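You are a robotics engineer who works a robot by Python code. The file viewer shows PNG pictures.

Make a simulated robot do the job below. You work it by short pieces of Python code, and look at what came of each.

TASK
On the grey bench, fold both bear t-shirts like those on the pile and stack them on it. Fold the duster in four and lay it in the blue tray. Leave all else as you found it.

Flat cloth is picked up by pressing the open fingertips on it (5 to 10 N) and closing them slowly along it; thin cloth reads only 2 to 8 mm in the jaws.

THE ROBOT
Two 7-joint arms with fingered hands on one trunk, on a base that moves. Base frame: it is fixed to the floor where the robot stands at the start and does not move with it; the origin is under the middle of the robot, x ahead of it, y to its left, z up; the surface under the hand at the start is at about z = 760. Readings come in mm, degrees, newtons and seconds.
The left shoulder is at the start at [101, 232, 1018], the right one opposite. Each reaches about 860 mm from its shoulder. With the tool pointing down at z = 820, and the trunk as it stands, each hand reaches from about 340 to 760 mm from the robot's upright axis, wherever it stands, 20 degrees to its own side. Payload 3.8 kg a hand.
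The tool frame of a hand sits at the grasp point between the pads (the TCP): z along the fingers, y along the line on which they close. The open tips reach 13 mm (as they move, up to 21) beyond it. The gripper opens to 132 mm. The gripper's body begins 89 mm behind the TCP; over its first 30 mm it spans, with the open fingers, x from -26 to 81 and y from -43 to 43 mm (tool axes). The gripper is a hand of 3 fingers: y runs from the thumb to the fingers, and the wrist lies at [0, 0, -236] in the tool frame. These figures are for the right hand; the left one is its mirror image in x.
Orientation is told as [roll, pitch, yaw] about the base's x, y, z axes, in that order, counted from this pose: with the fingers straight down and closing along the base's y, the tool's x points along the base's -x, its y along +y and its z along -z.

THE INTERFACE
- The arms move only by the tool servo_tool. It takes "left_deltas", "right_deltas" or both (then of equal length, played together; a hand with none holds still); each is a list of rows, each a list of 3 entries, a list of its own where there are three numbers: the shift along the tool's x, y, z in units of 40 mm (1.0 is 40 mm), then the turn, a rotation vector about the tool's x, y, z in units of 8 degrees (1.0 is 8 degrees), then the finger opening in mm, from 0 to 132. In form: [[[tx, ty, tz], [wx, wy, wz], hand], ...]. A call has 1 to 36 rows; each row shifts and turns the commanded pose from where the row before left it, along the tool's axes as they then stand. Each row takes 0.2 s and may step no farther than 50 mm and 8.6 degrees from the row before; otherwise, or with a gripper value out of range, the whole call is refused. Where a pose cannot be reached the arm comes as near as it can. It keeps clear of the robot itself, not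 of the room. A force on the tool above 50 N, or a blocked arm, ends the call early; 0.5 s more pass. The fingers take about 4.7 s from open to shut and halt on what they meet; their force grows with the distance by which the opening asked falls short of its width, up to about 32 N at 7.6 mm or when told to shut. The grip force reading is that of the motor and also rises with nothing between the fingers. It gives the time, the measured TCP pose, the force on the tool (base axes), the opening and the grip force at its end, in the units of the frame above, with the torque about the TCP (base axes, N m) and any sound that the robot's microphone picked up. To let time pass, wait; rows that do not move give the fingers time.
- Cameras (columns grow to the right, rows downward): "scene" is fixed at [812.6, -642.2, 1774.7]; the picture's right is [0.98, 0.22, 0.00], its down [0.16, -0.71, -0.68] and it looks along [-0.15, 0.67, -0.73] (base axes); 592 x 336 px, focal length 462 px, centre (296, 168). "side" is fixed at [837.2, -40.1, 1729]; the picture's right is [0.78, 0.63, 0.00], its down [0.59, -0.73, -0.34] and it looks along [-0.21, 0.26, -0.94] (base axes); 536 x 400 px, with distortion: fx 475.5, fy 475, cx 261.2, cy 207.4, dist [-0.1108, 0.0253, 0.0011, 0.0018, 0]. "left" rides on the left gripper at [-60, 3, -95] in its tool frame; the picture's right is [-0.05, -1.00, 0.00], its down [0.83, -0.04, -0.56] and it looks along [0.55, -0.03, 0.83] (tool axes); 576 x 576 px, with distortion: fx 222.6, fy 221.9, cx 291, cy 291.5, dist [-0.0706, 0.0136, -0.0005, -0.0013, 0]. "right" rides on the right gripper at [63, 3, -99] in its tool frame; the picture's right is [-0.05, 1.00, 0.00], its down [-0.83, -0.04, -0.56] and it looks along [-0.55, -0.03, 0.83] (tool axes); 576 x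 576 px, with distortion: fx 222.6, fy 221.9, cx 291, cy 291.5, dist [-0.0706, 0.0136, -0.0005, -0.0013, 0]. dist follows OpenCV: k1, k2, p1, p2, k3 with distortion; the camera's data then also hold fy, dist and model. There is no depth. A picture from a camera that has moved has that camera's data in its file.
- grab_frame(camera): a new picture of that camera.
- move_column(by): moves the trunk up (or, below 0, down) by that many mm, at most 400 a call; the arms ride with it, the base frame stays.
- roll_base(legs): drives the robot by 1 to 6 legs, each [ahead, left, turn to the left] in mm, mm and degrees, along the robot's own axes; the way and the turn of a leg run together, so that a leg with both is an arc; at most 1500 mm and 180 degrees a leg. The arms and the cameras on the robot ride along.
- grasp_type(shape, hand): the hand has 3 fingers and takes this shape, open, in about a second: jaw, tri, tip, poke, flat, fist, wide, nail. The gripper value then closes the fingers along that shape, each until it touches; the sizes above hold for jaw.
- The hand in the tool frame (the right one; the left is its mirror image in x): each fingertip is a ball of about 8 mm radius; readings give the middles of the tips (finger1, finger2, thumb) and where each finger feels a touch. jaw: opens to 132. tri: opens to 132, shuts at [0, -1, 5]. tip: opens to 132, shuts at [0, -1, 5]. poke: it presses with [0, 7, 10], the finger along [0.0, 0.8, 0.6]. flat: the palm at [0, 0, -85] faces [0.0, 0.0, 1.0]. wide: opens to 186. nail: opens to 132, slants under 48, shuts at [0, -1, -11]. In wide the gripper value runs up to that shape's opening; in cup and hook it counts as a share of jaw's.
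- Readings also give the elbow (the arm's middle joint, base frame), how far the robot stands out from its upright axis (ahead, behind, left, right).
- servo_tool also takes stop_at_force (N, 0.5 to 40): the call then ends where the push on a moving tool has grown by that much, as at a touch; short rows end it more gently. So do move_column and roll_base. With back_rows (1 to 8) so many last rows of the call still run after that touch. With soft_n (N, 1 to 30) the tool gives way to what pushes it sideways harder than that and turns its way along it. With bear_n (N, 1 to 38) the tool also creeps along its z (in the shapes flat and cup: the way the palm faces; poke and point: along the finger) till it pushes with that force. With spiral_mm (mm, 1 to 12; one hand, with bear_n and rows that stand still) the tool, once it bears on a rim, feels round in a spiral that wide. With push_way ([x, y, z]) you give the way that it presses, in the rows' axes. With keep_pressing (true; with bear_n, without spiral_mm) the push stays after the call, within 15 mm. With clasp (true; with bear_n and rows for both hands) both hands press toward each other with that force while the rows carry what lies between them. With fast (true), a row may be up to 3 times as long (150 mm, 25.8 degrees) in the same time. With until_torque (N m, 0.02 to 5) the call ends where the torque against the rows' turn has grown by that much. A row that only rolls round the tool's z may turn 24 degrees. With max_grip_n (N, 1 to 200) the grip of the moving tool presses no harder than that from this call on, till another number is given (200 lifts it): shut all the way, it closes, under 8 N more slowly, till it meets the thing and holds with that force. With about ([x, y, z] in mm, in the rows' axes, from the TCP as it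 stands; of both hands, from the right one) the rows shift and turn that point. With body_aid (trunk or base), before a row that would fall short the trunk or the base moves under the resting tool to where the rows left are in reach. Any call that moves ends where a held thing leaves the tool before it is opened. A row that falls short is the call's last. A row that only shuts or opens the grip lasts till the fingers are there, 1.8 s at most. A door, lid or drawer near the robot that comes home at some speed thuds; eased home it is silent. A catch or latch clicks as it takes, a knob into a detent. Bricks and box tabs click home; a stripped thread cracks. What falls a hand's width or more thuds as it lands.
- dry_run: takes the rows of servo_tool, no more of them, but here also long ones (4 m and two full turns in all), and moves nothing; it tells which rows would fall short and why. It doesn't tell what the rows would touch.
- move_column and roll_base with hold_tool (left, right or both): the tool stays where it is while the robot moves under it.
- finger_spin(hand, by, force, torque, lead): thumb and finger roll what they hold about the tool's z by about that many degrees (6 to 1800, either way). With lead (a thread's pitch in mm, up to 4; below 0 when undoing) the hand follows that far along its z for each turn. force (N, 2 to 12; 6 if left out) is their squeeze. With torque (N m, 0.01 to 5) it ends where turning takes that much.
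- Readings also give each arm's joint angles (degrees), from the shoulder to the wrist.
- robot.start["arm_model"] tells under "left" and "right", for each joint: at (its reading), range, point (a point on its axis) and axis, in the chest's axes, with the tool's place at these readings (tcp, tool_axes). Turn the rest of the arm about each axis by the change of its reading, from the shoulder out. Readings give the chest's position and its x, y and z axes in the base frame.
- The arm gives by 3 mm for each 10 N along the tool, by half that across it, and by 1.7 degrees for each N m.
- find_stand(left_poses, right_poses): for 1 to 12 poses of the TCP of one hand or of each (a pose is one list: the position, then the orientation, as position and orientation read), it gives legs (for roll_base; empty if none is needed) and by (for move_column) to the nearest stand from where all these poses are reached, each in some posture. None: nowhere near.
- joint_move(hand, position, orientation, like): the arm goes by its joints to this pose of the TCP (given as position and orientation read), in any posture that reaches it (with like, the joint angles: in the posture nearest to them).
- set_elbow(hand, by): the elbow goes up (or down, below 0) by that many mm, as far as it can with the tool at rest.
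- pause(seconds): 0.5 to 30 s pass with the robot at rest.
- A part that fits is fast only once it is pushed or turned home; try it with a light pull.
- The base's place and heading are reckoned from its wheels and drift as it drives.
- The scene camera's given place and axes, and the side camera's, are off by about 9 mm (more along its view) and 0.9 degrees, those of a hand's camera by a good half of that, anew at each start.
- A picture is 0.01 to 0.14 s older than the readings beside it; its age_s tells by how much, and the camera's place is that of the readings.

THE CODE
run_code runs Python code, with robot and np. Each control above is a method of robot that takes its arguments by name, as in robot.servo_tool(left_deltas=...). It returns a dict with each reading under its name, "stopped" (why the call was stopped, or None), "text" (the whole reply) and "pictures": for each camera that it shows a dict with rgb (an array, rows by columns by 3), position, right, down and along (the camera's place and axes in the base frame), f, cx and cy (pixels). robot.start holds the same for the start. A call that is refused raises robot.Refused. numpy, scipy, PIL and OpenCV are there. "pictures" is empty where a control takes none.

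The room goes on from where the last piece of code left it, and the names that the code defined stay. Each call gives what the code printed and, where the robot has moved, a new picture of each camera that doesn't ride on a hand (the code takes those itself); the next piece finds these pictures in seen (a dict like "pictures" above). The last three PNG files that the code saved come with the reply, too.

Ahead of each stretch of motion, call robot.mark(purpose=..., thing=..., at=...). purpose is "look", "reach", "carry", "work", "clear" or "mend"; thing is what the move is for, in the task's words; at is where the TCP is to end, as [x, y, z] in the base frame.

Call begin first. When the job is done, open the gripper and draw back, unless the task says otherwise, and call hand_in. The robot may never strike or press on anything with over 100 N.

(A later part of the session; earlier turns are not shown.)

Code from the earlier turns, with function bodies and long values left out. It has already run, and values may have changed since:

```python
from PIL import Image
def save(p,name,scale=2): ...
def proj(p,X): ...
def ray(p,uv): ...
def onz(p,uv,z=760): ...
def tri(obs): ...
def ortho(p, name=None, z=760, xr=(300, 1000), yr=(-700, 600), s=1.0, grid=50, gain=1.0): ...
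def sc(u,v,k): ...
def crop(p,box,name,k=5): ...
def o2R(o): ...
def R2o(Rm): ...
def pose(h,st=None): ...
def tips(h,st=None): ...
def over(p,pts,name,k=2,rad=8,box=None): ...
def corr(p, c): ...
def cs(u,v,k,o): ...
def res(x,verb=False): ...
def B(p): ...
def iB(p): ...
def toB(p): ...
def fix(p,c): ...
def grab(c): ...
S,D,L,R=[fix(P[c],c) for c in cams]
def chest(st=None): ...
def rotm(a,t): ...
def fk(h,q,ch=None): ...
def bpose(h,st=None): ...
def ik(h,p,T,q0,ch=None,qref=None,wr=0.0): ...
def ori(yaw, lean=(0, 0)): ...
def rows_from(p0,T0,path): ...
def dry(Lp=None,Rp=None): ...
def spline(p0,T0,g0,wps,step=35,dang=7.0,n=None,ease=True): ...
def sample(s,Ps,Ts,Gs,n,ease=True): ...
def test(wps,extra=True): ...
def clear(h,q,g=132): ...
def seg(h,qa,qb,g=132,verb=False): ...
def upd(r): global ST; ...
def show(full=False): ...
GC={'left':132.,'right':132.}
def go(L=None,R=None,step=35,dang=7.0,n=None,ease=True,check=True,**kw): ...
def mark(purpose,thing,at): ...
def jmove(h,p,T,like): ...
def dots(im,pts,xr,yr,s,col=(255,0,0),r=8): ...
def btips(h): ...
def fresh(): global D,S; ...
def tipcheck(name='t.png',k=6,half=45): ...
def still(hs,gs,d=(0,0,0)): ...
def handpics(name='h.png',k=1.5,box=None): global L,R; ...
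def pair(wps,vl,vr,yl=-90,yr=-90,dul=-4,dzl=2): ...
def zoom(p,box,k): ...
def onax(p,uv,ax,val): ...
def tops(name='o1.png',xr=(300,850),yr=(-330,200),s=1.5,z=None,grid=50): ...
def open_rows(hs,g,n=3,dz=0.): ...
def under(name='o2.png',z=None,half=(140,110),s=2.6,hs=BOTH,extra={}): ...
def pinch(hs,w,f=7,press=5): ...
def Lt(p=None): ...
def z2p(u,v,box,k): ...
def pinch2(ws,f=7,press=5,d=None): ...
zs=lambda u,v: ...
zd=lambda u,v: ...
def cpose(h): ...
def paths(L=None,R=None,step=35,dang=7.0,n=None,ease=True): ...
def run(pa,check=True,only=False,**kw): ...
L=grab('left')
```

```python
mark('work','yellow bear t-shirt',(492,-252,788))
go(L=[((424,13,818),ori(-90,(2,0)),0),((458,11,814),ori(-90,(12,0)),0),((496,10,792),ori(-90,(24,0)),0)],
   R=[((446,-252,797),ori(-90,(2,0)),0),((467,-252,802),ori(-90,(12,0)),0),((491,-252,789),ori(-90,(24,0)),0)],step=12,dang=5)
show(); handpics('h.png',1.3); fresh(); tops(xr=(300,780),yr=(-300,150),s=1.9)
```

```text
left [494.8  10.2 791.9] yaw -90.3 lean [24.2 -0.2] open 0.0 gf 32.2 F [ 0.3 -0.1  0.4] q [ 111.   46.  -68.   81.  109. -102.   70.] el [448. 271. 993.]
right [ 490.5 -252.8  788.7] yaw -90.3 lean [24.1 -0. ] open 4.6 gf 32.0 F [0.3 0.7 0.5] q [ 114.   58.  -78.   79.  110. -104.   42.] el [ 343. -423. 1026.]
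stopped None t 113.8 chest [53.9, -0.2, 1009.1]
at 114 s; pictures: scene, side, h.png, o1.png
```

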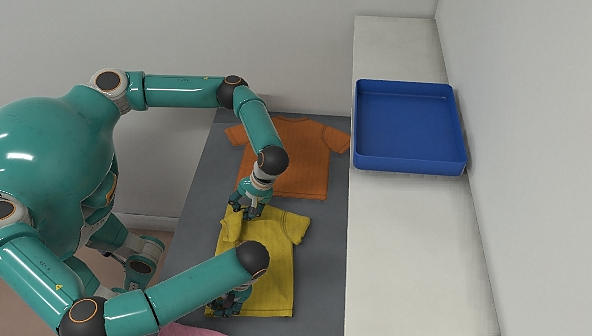

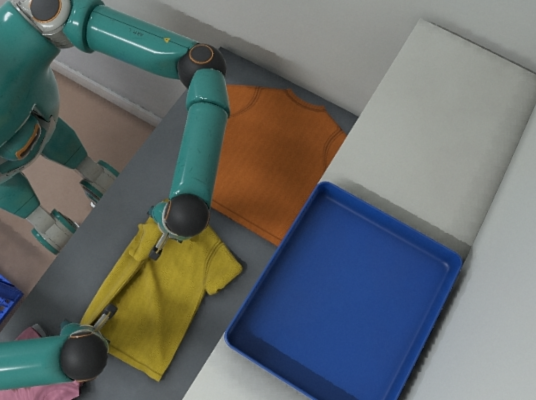

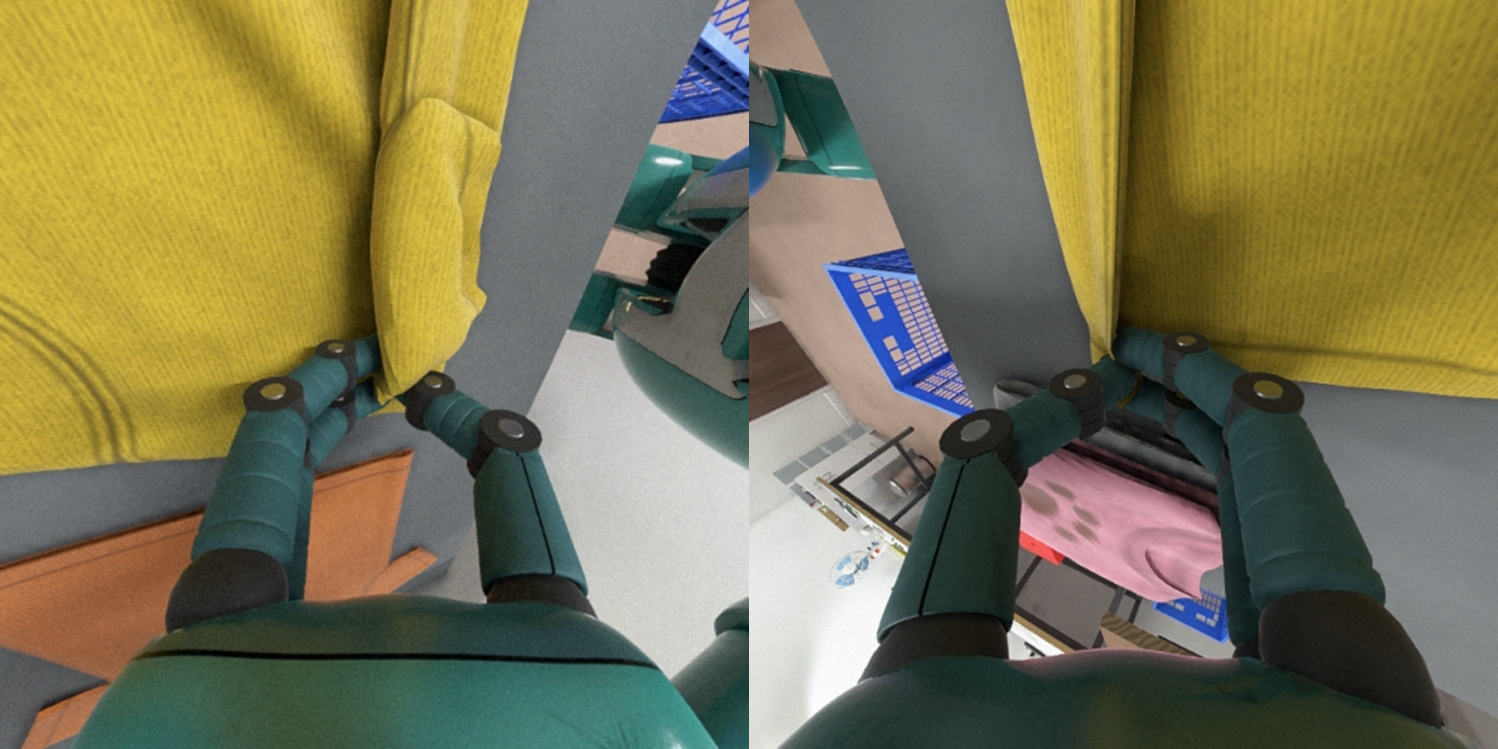

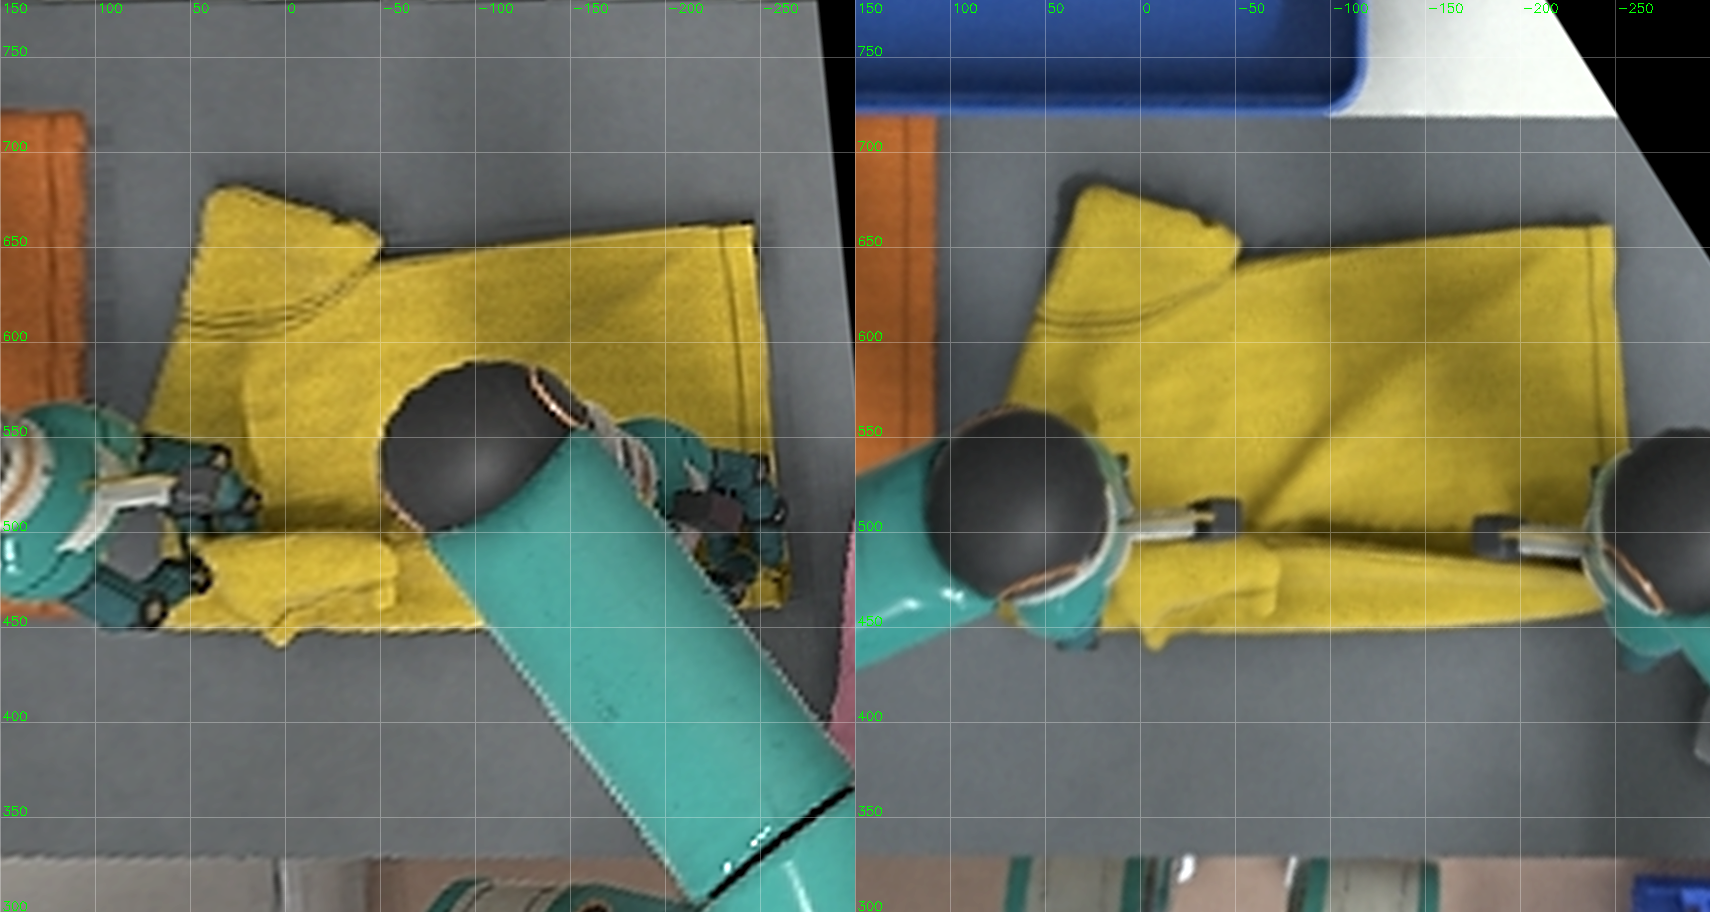

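```python
go(L=[((468,12,808),ori(-90,(18,0)),0),((446,14,802),ori(-90,(16,0)),0),((452,14,790),ori(-90,(22,0)),0)],
   R=[((500,-250,794),ori(-90,(24,0)),0),((510,-247,793),ori(-90,(24,0)),0),((514,-246,788),ori(-90,(24,0)),0)],step=10,dang=5)
show(); handpics('h.png',1.3); fresh(); tops(xr=(300,780),yr=(-300,150),s=1.9)
```

```text
left [452.4  14.3 789.7] yaw -90.0 lean [22.   0.1] open 0.0 gf 32.1 F [ 0.3 -0.3  0.3] q [109.  50. -66.  95. 108. -99.  79.] el [443. 296. 990.]
right [ 514.3 -245.6  788.9] yaw -89.8 lean [24.1 -0.1] open 4.6 gf 32.5 F [-0.1  0.4  0.4] q [ 115.   53.  -78.   71.  108. -105.   38.] el [ 355. -402. 1022.]
stopped None t 116.0 chest [54.1, -0.1, 1009.1]
at 116 s; pictures: scene, side, h.png, o1.png
```

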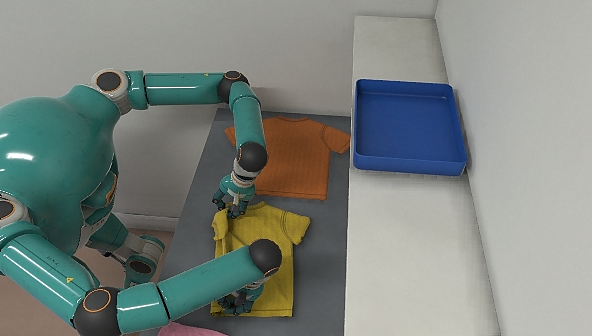

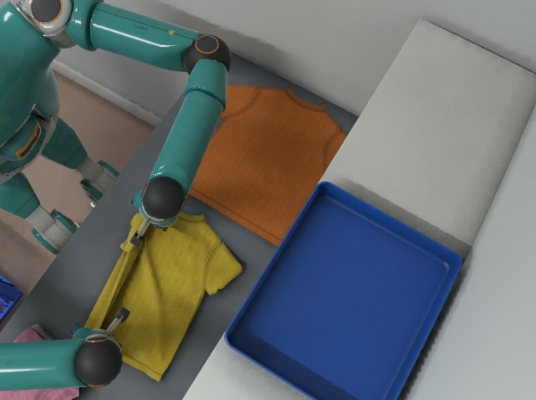

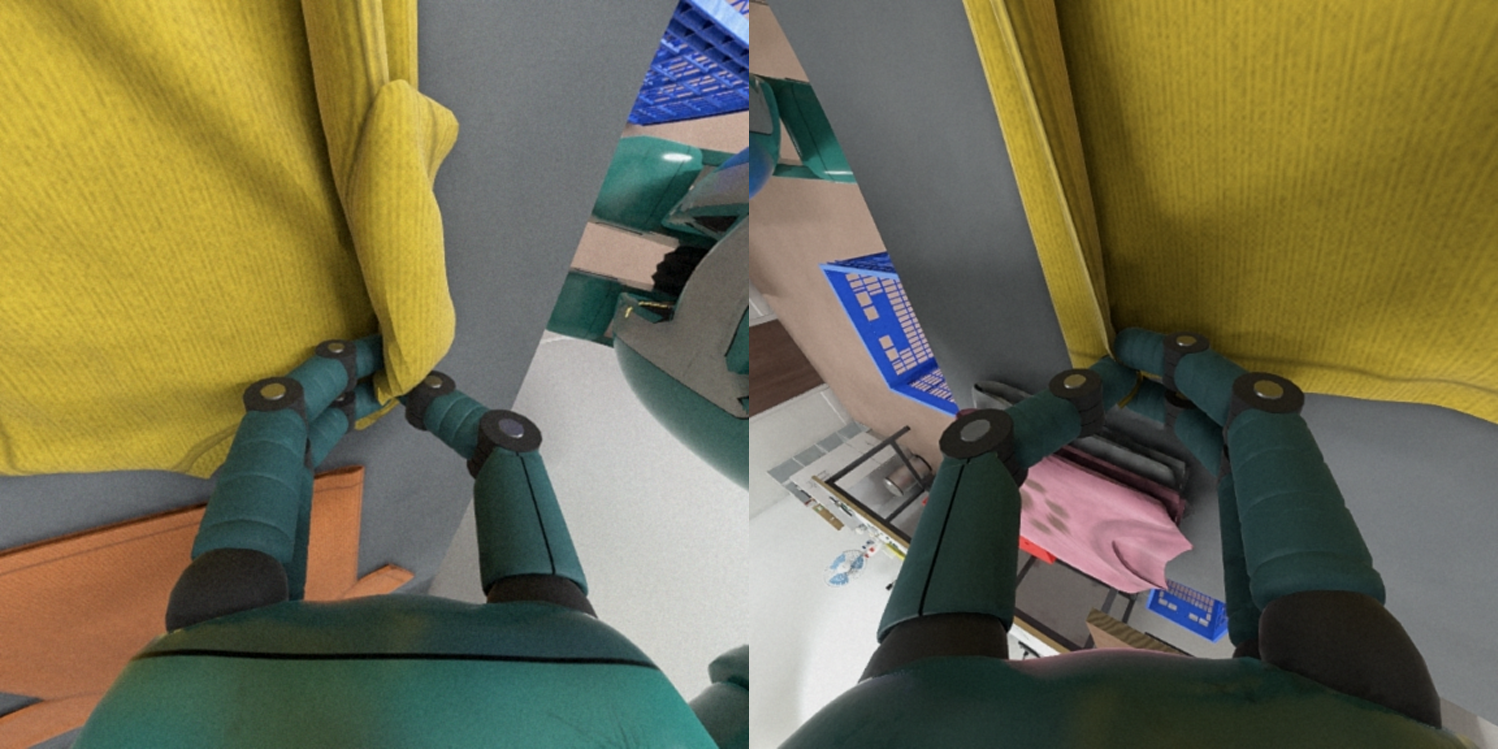

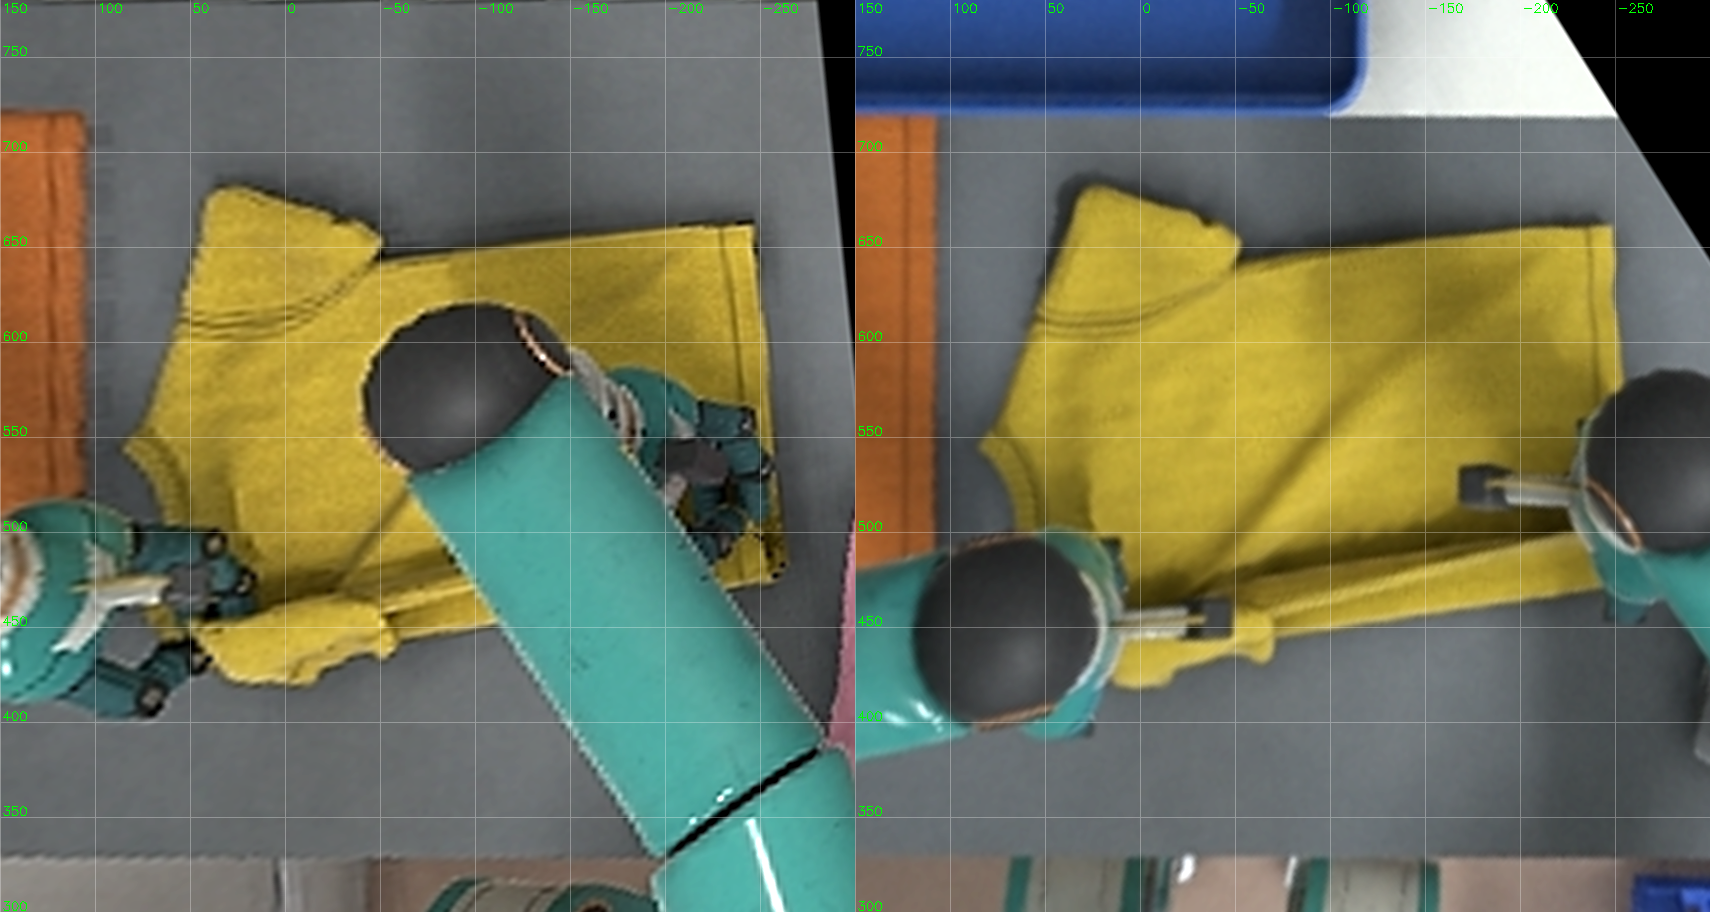

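```python
r=upd(robot.servo_tool(**still(['left'],[24]))); GC['left']=24
go(L=[((480,6,791),ori(-90,(12,0)),26),((545,-14,792),ori(-90,(0,0)),26),((590,-14,815),ori(-90,(0,0)),26),((610,-5,860),ori(-90,(0,0)),26)],step=16,dang=5)
show(); handpics('h.png',1.3); fresh(); tops(xr=(300,780),yr=(-300,150),s=1.9)
```

```text
left [610.9  -4.6 859.7] yaw -89.8 lean [ 0.  -0.2] open 26.6 gf 0.1 F [ 0.1 -0.   0. ] q [122.  43. -69.  71.  93. -99.  63.] el [ 450.  243. 1049.]
right [ 514.4 -245.5  788.8] yaw -89.8 lean [24.1 -0.1] open 4.6 gf 31.5 F [0.4 0.2 0.5] q [ 115.   53.  -78.   71.  109. -105.   38.] el [ 355. -402. 1022.]
stopped None t 120.7 chest [54.2, -0.1, 1008.6]
at 121 s; pictures: scene, side, h.png, o1.png
```

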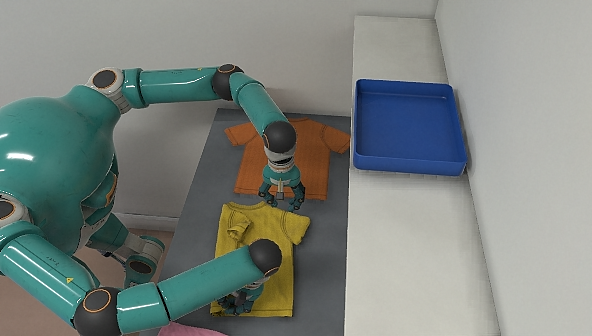

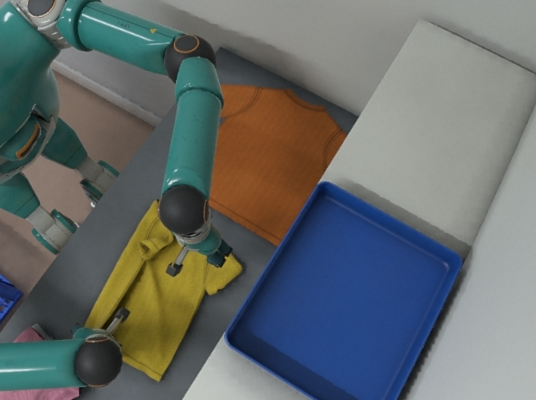

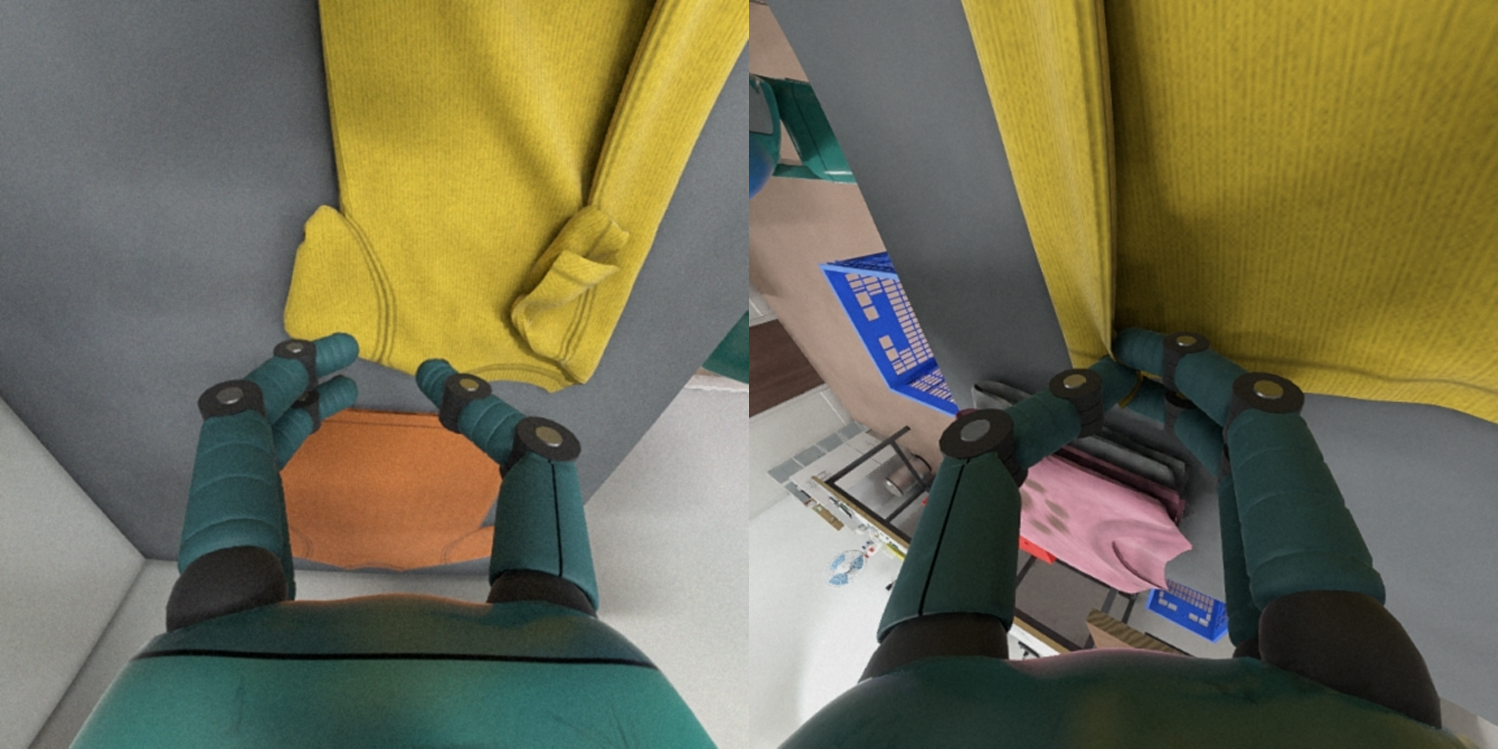

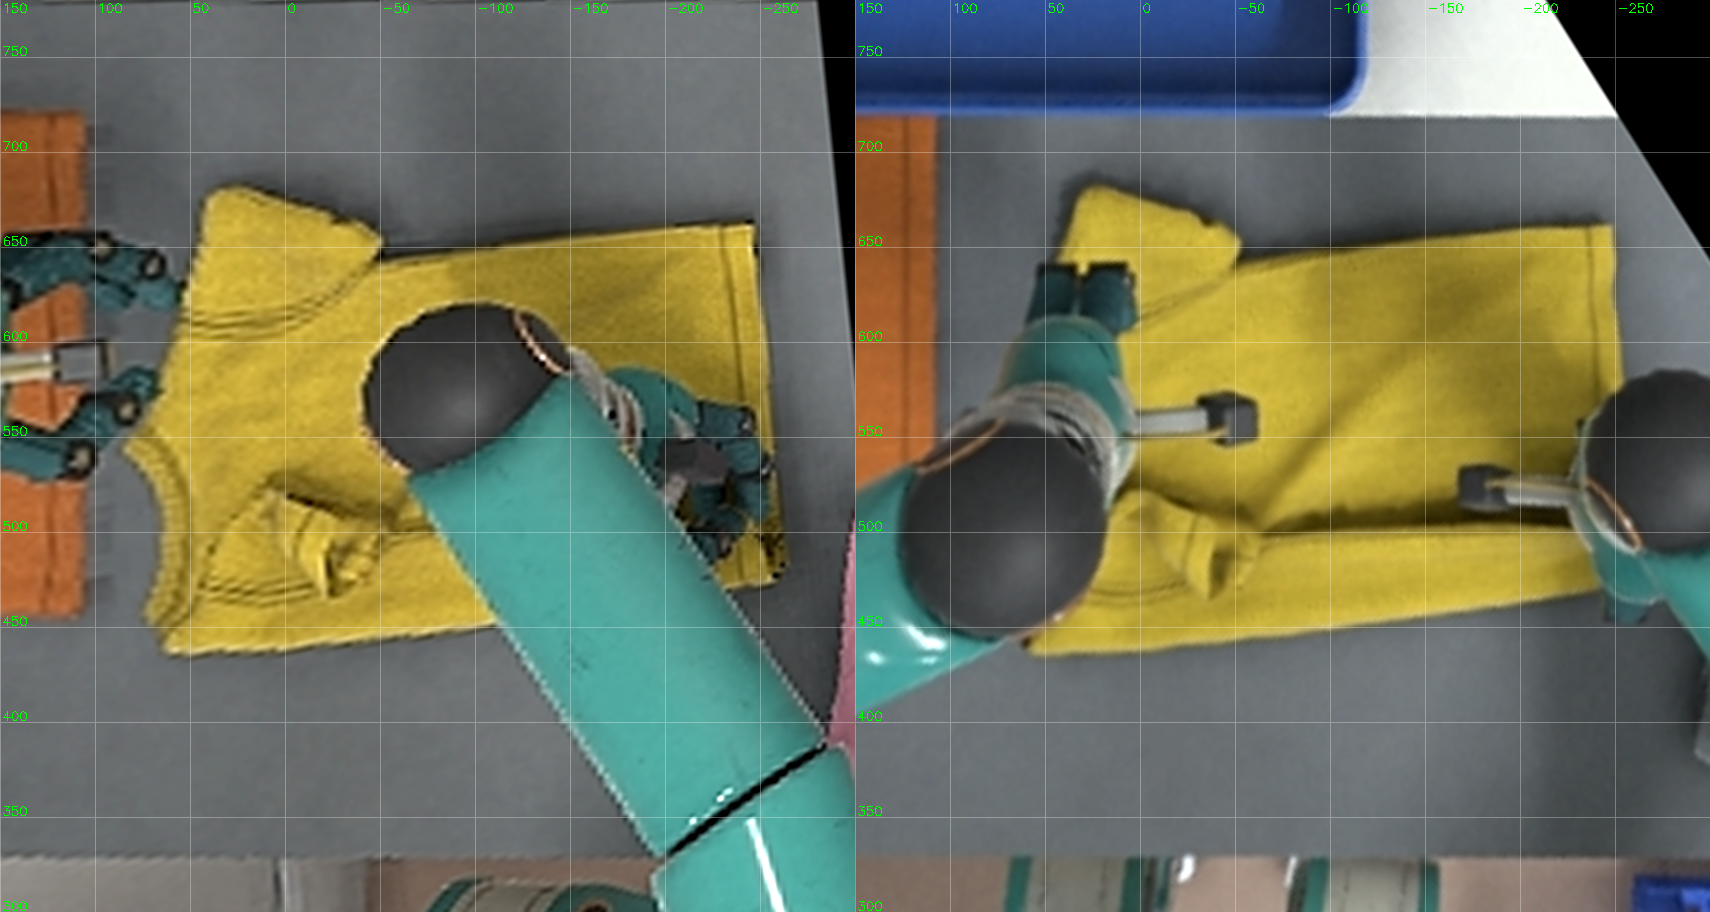

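```python
r=upd(robot.servo_tool(**still(['right'],[22]))); GC['right']=22
mark('reach','yellow bear t-shirt',(642,-226,815))
go(L=[((618,-3,856),ori(-89),24),((635,0,845),ori(-87),24),((648,2,830),ori(-85),24),((654,3,818),ori(-84),24)],
   R=[((540,-243,788),ori(-88,(10,0)),24),((575,-238,790),ori(-86,(0,0)),24),((620,-230,818),ori(-84),24),((641,-226,818),ori(-84),24)],step=18,dang=6)
show(); handpics('h.png',1.3); fresh(); under(half=(170,100),s=2.8)
```

```text
left [653.6   2.5 818.3] yaw -84.3 lean [ 0.1 -0.2] open 25.0 gf 0.1 F [0.  0.  0.1] q [120.  39. -70.  58.  89. -96.  59.] el [ 452.  221. 1028.]
right [ 640.6 -226.2  817.9] yaw -84.1 lean [-0.1 -0. ] open 22.3 gf 0.1 F [ 0.2 -0.1  0.5] q [121.  46. -77.  59.  94. -92.  26.] el [ 373. -361. 1041.]
stopped None t 124.8 chest [54.2, -0.1, 1008.5]
at 125 s; pictures: scene, side, h.png, o2.png
```

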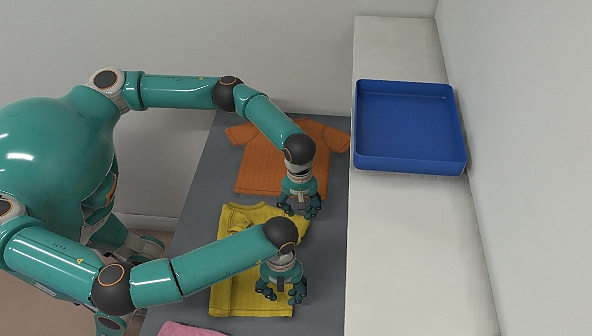

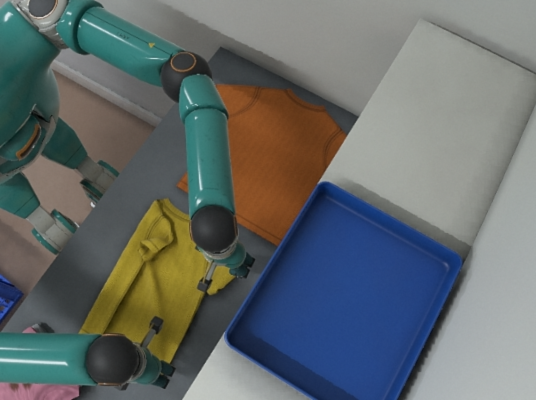

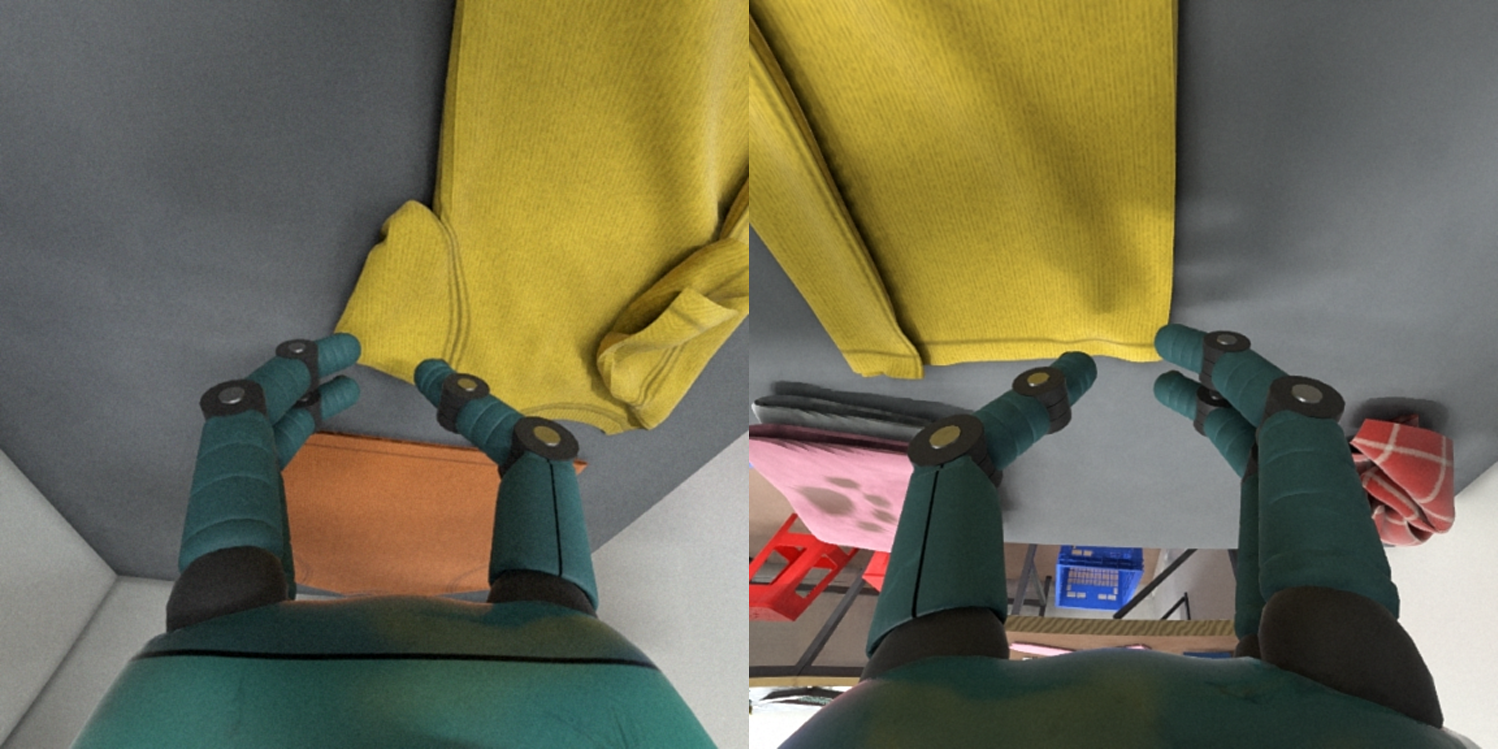

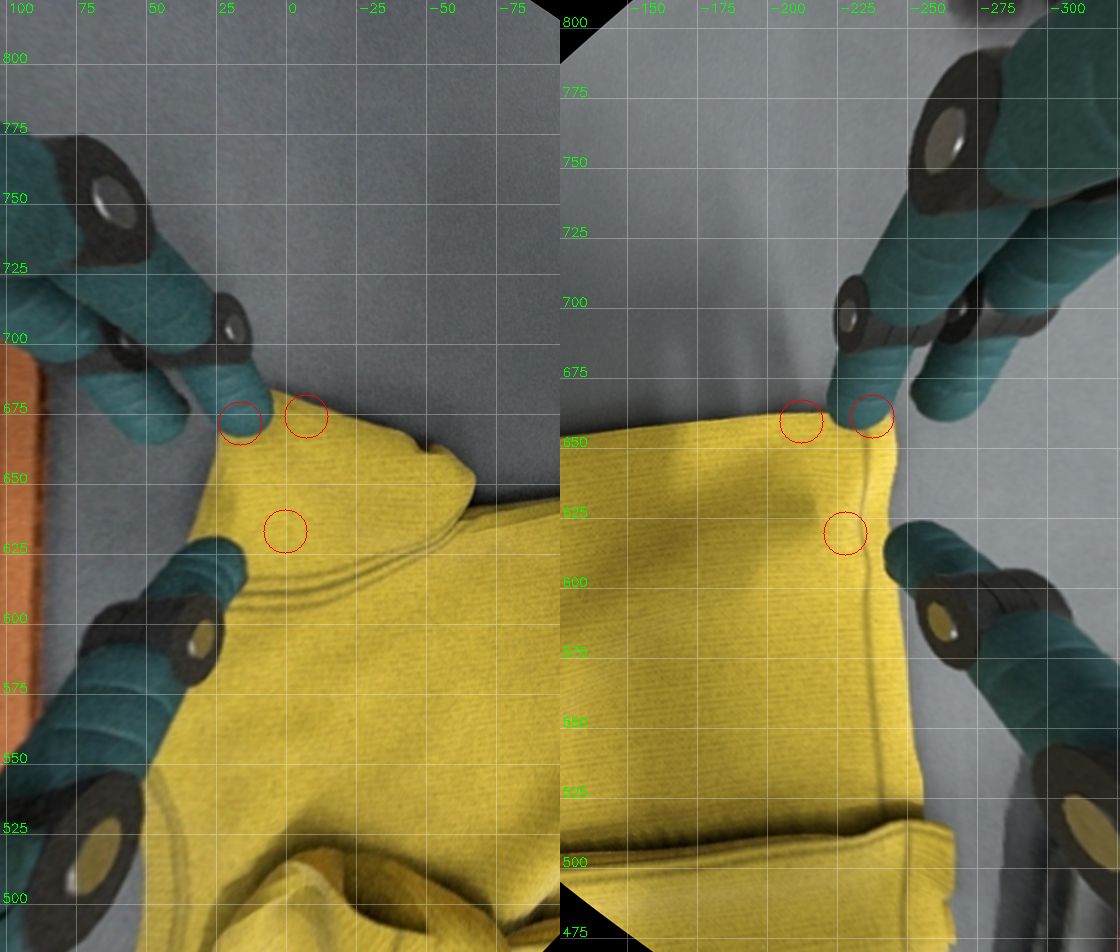

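```python
go(L=[((652,-1,786),ori(-84),24)],R=[((640,-224,784),ori(-84),24)],step=18)
pinch2({'left':24,'right':24},f=6); show(); handpics('h.png',1.3)
```

```text
left [652.3  -1.  775.2] yaw -83.7 lean [-0.1  0.5] open 2.8 gf 31.9 F [1.5 0.6 6.4] q [116.  38. -70.  59.  87. -92.  60.] el [ 452.  222. 1003.]
right [ 641.1 -223.7  772.8] yaw -84.2 lean [-0.3 -0. ] open 8.4 gf 32.2 F [ 0.7 -0.5  5.6] q [117.  45. -79.  59.  94. -87.  27.] el [ 374. -361. 1021.]
stopped None t 130.5 chest [53.2, 0.2, 1009.1]
at 131 s; pictures: scene, side, h.png
```

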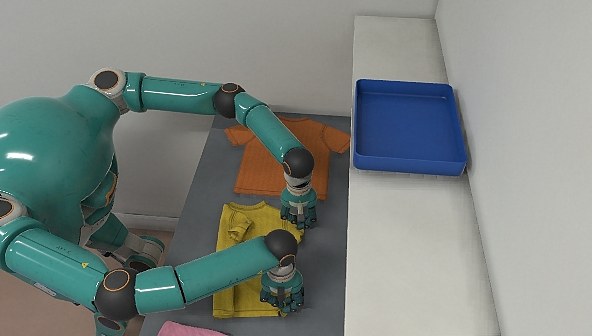

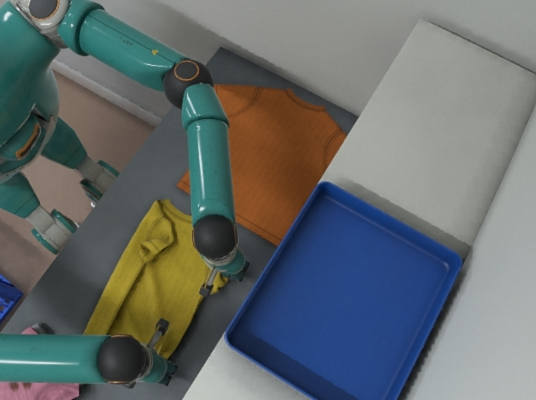

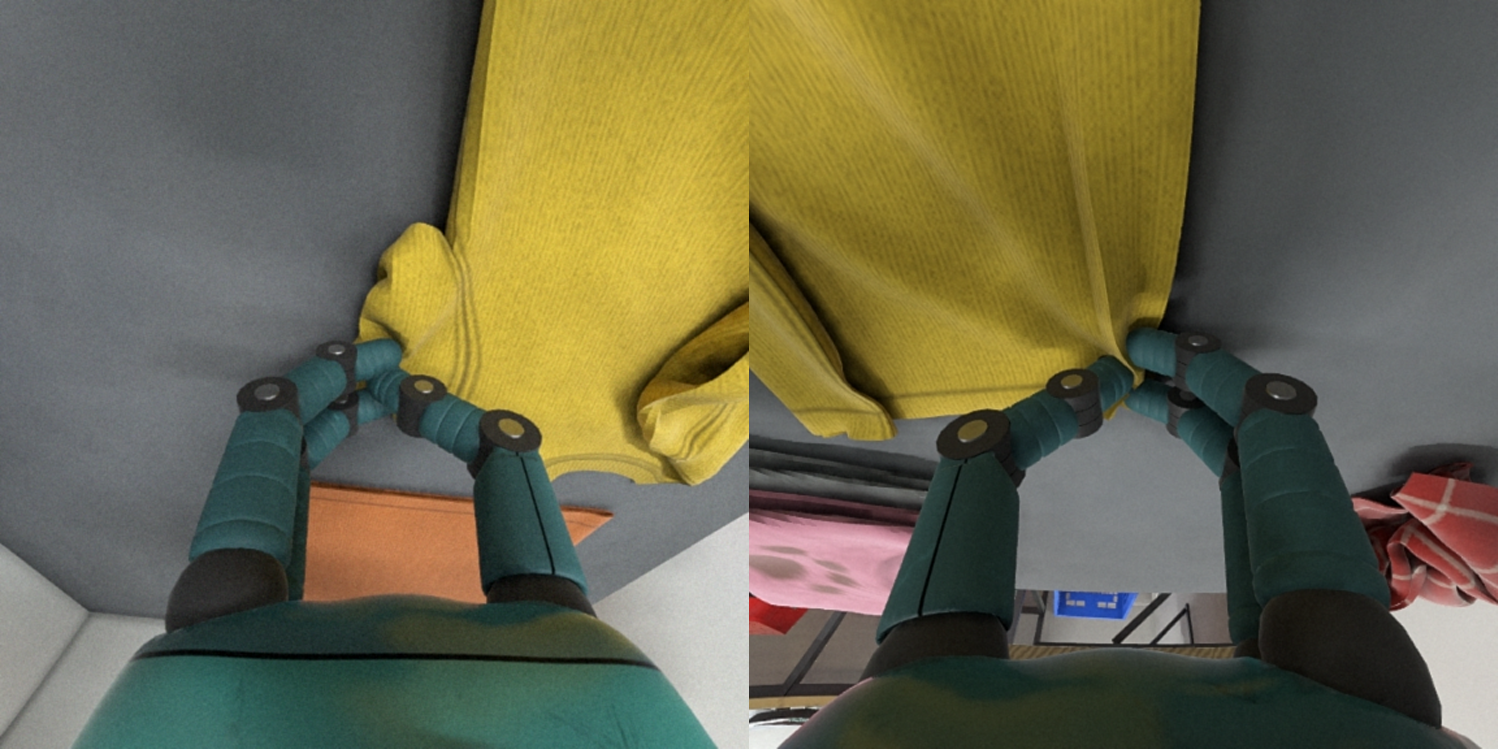

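```python
mark('work','yellow bear t-shirt',(588,-230,790))
go(L=[((643,-2,808),ori(-84,(-4,0)),0),((598,-7,828),ori(-84,(-12,0)),0),((545,-13,800),ori(-84,(-22,0)),0)],
   R=[((635,-225,792),ori(-84,(-4,0)),0),((613,-227,801),ori(-84,(-12,0)),0),((588,-230,791),ori(-84,(-22,0)),0)],step=12,dang=5)
show(); handpics('h.png',1.3); fresh(); tops(xr=(300,780),yr=(-300,150),s=1.9)
```

```text
left [636.7  -2.1 813.6] yaw -84.1 lean [-5.9 -0.4] open 0.0 gf 26.2 F [ 0.1  0.2 -0.5] q [117.  43. -69.  73.  84. -93.  68.] el [ 451.  246. 1022.]
right [ 631.4 -225.7  794. ] yaw -83.8 lean [-5.4  0.1] open 7.7 gf 31.8 F [0.7 0.3 0. ] q [118.  52. -78.  72.  91. -84.  33.] el [ 361. -391. 1034.]
stopped stopped in row 6 (left hand): the held thing left the tool; the commanded pose is now the measured one t 132.0 chest [54.0, 0.4, 1009.1]
at 132 s; pictures: scene, side, h.png, o1.png
```

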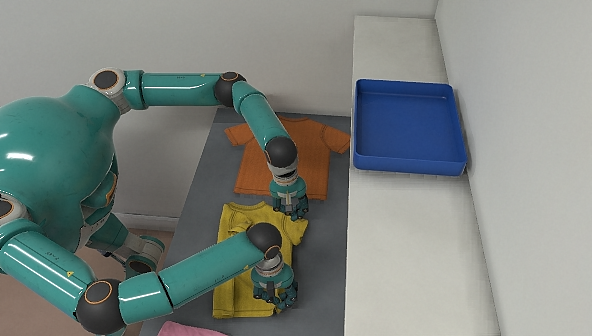

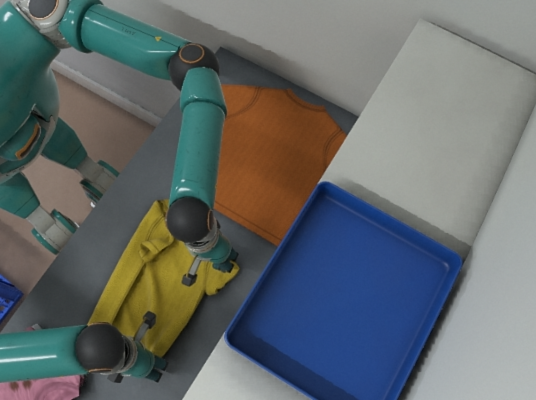

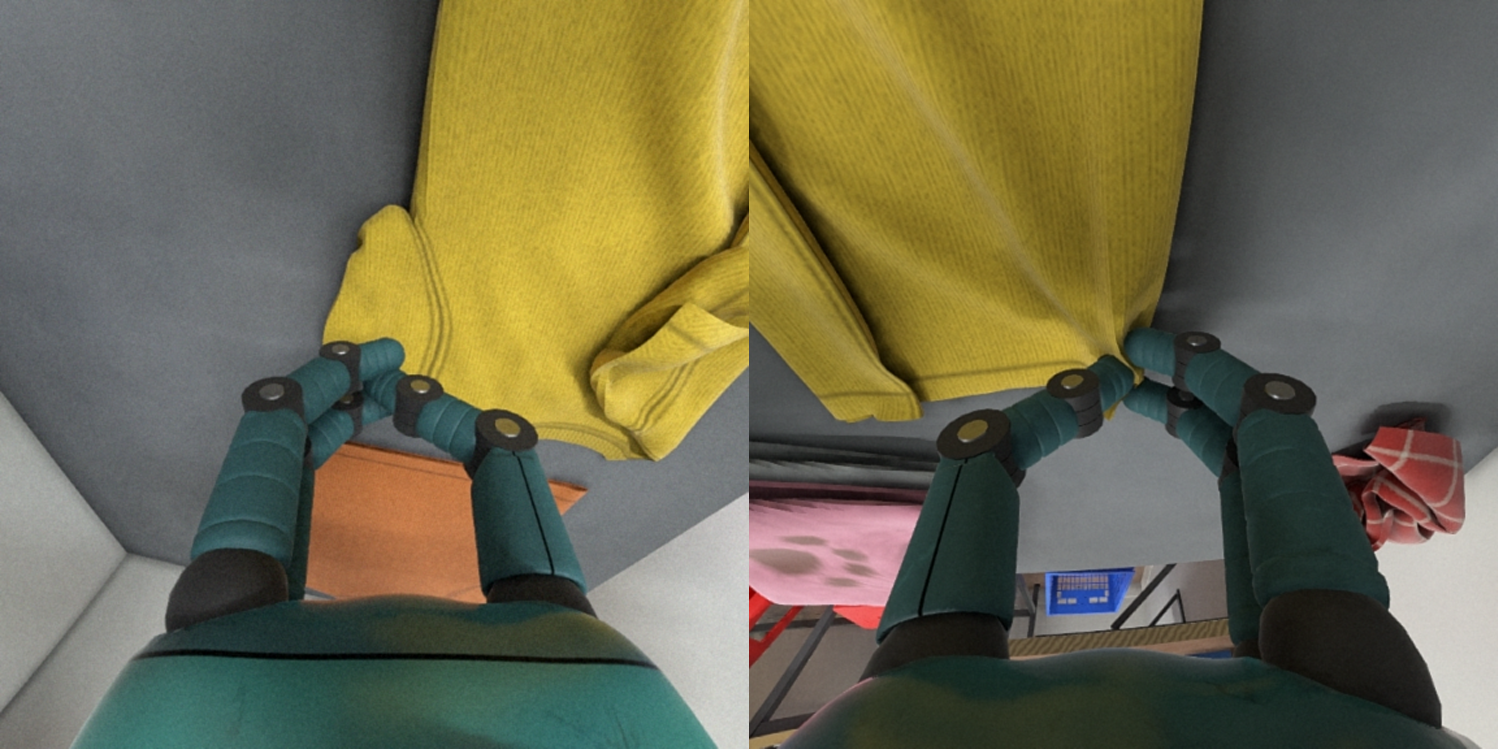

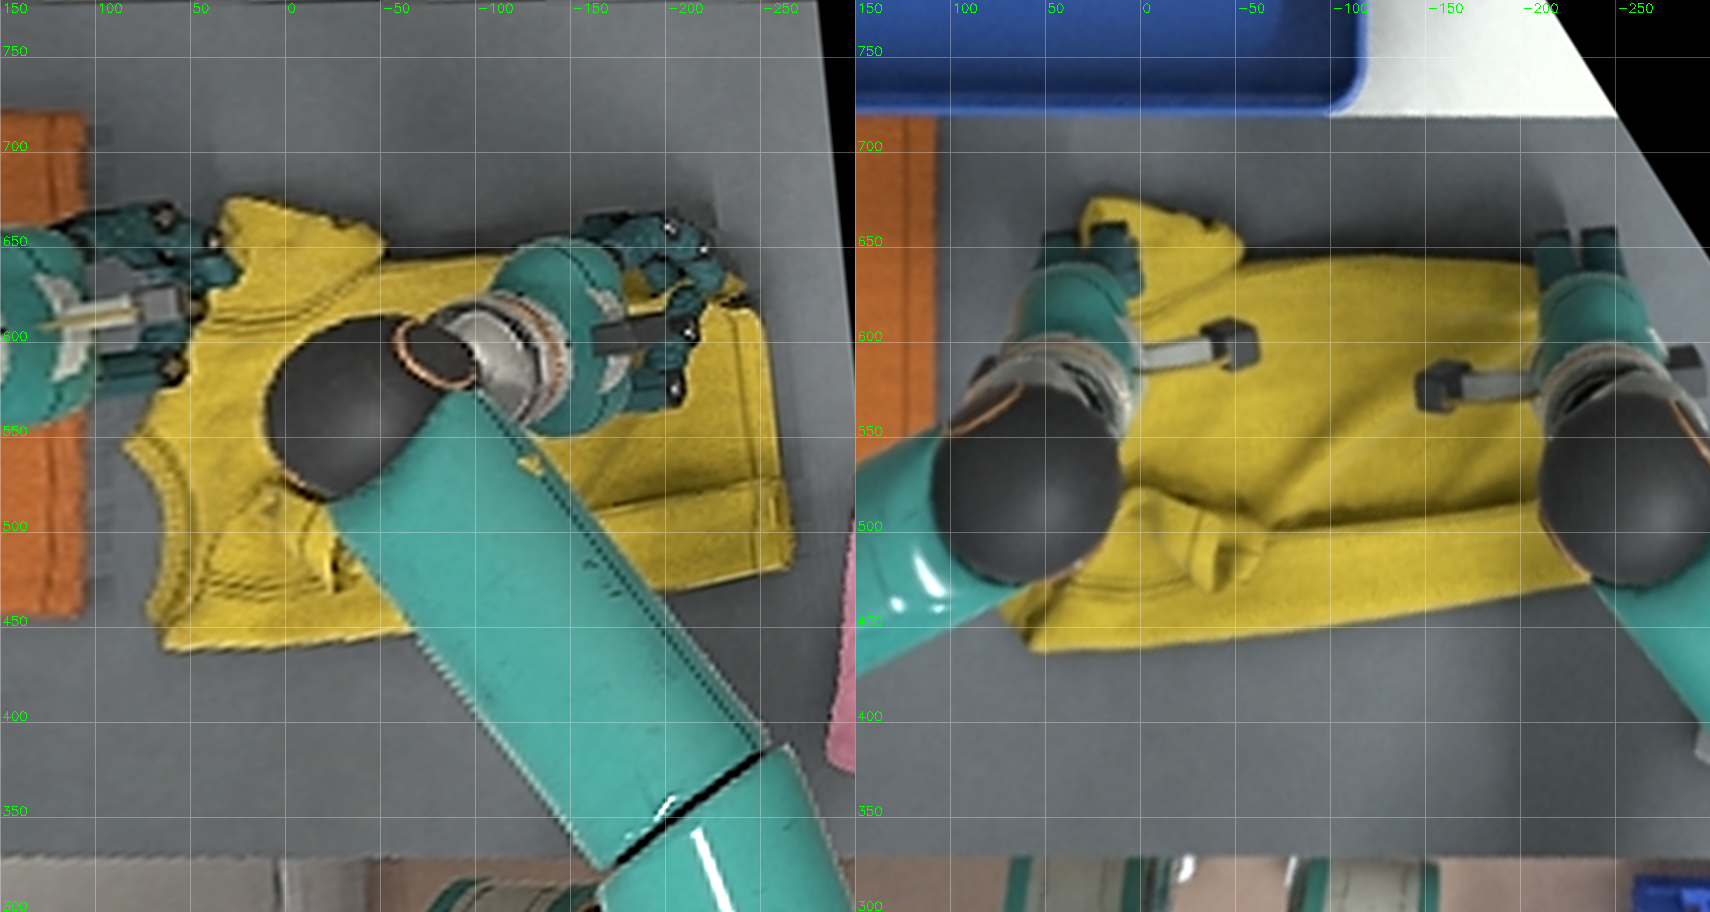

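```python
mark('mend','yellow bear t-shirt',(645,-4,776))
GC['left']=0
pa=paths(L=[((645,-4,787),ori(-84),38)],n=7); pa['left']=[(p,T,38) for p,T,g in pa['left']]
run(pa); show()
pinch2({'left':38},f=7); show(); handpics('h.png',1.3)
```

```text
left [645.1  -4.1 786.7] yaw -84.2 lean [-0.2  0.1] open 36.8 gf 0.0 F [ 0.2 -0.   0.1] q [116.  38. -69.  62.  86. -93.  62.] el [ 452.  225. 1007.]
right [ 631.3 -225.5  793.9] yaw -83.7 lean [-5.4  0.1] open 7.6 gf 31.7 F [0.5 0.3 0.1] q [118.  52. -78.  72.  91. -84.  33.] el [ 361. -391. 1034.]
stopped None t 133.6 chest [54.0, 0.3, 1009.1]
left [646.5  -4.1 775.6] yaw -84.0 lean [-0.5  0.2] open 11.5 gf 32.4 F [4.3 1.2 8.2] q [115.  38. -69.  62.  86. -92.  62.] el [ 452.  225. 1001.]
right [ 631.2 -225.5  794. ] yaw -83.7 lean [-5.4  0.1] open 7.6 gf 32.0 F [0.7 0.4 0.1] q [118.  52. -78.  72.  91. -84.  33.] el [ 361. -391. 1034.]
stopped None t 137.9 chest [53.8, 0.3, 1009.2]
at 138 s; pictures: scene, side, h.png
```

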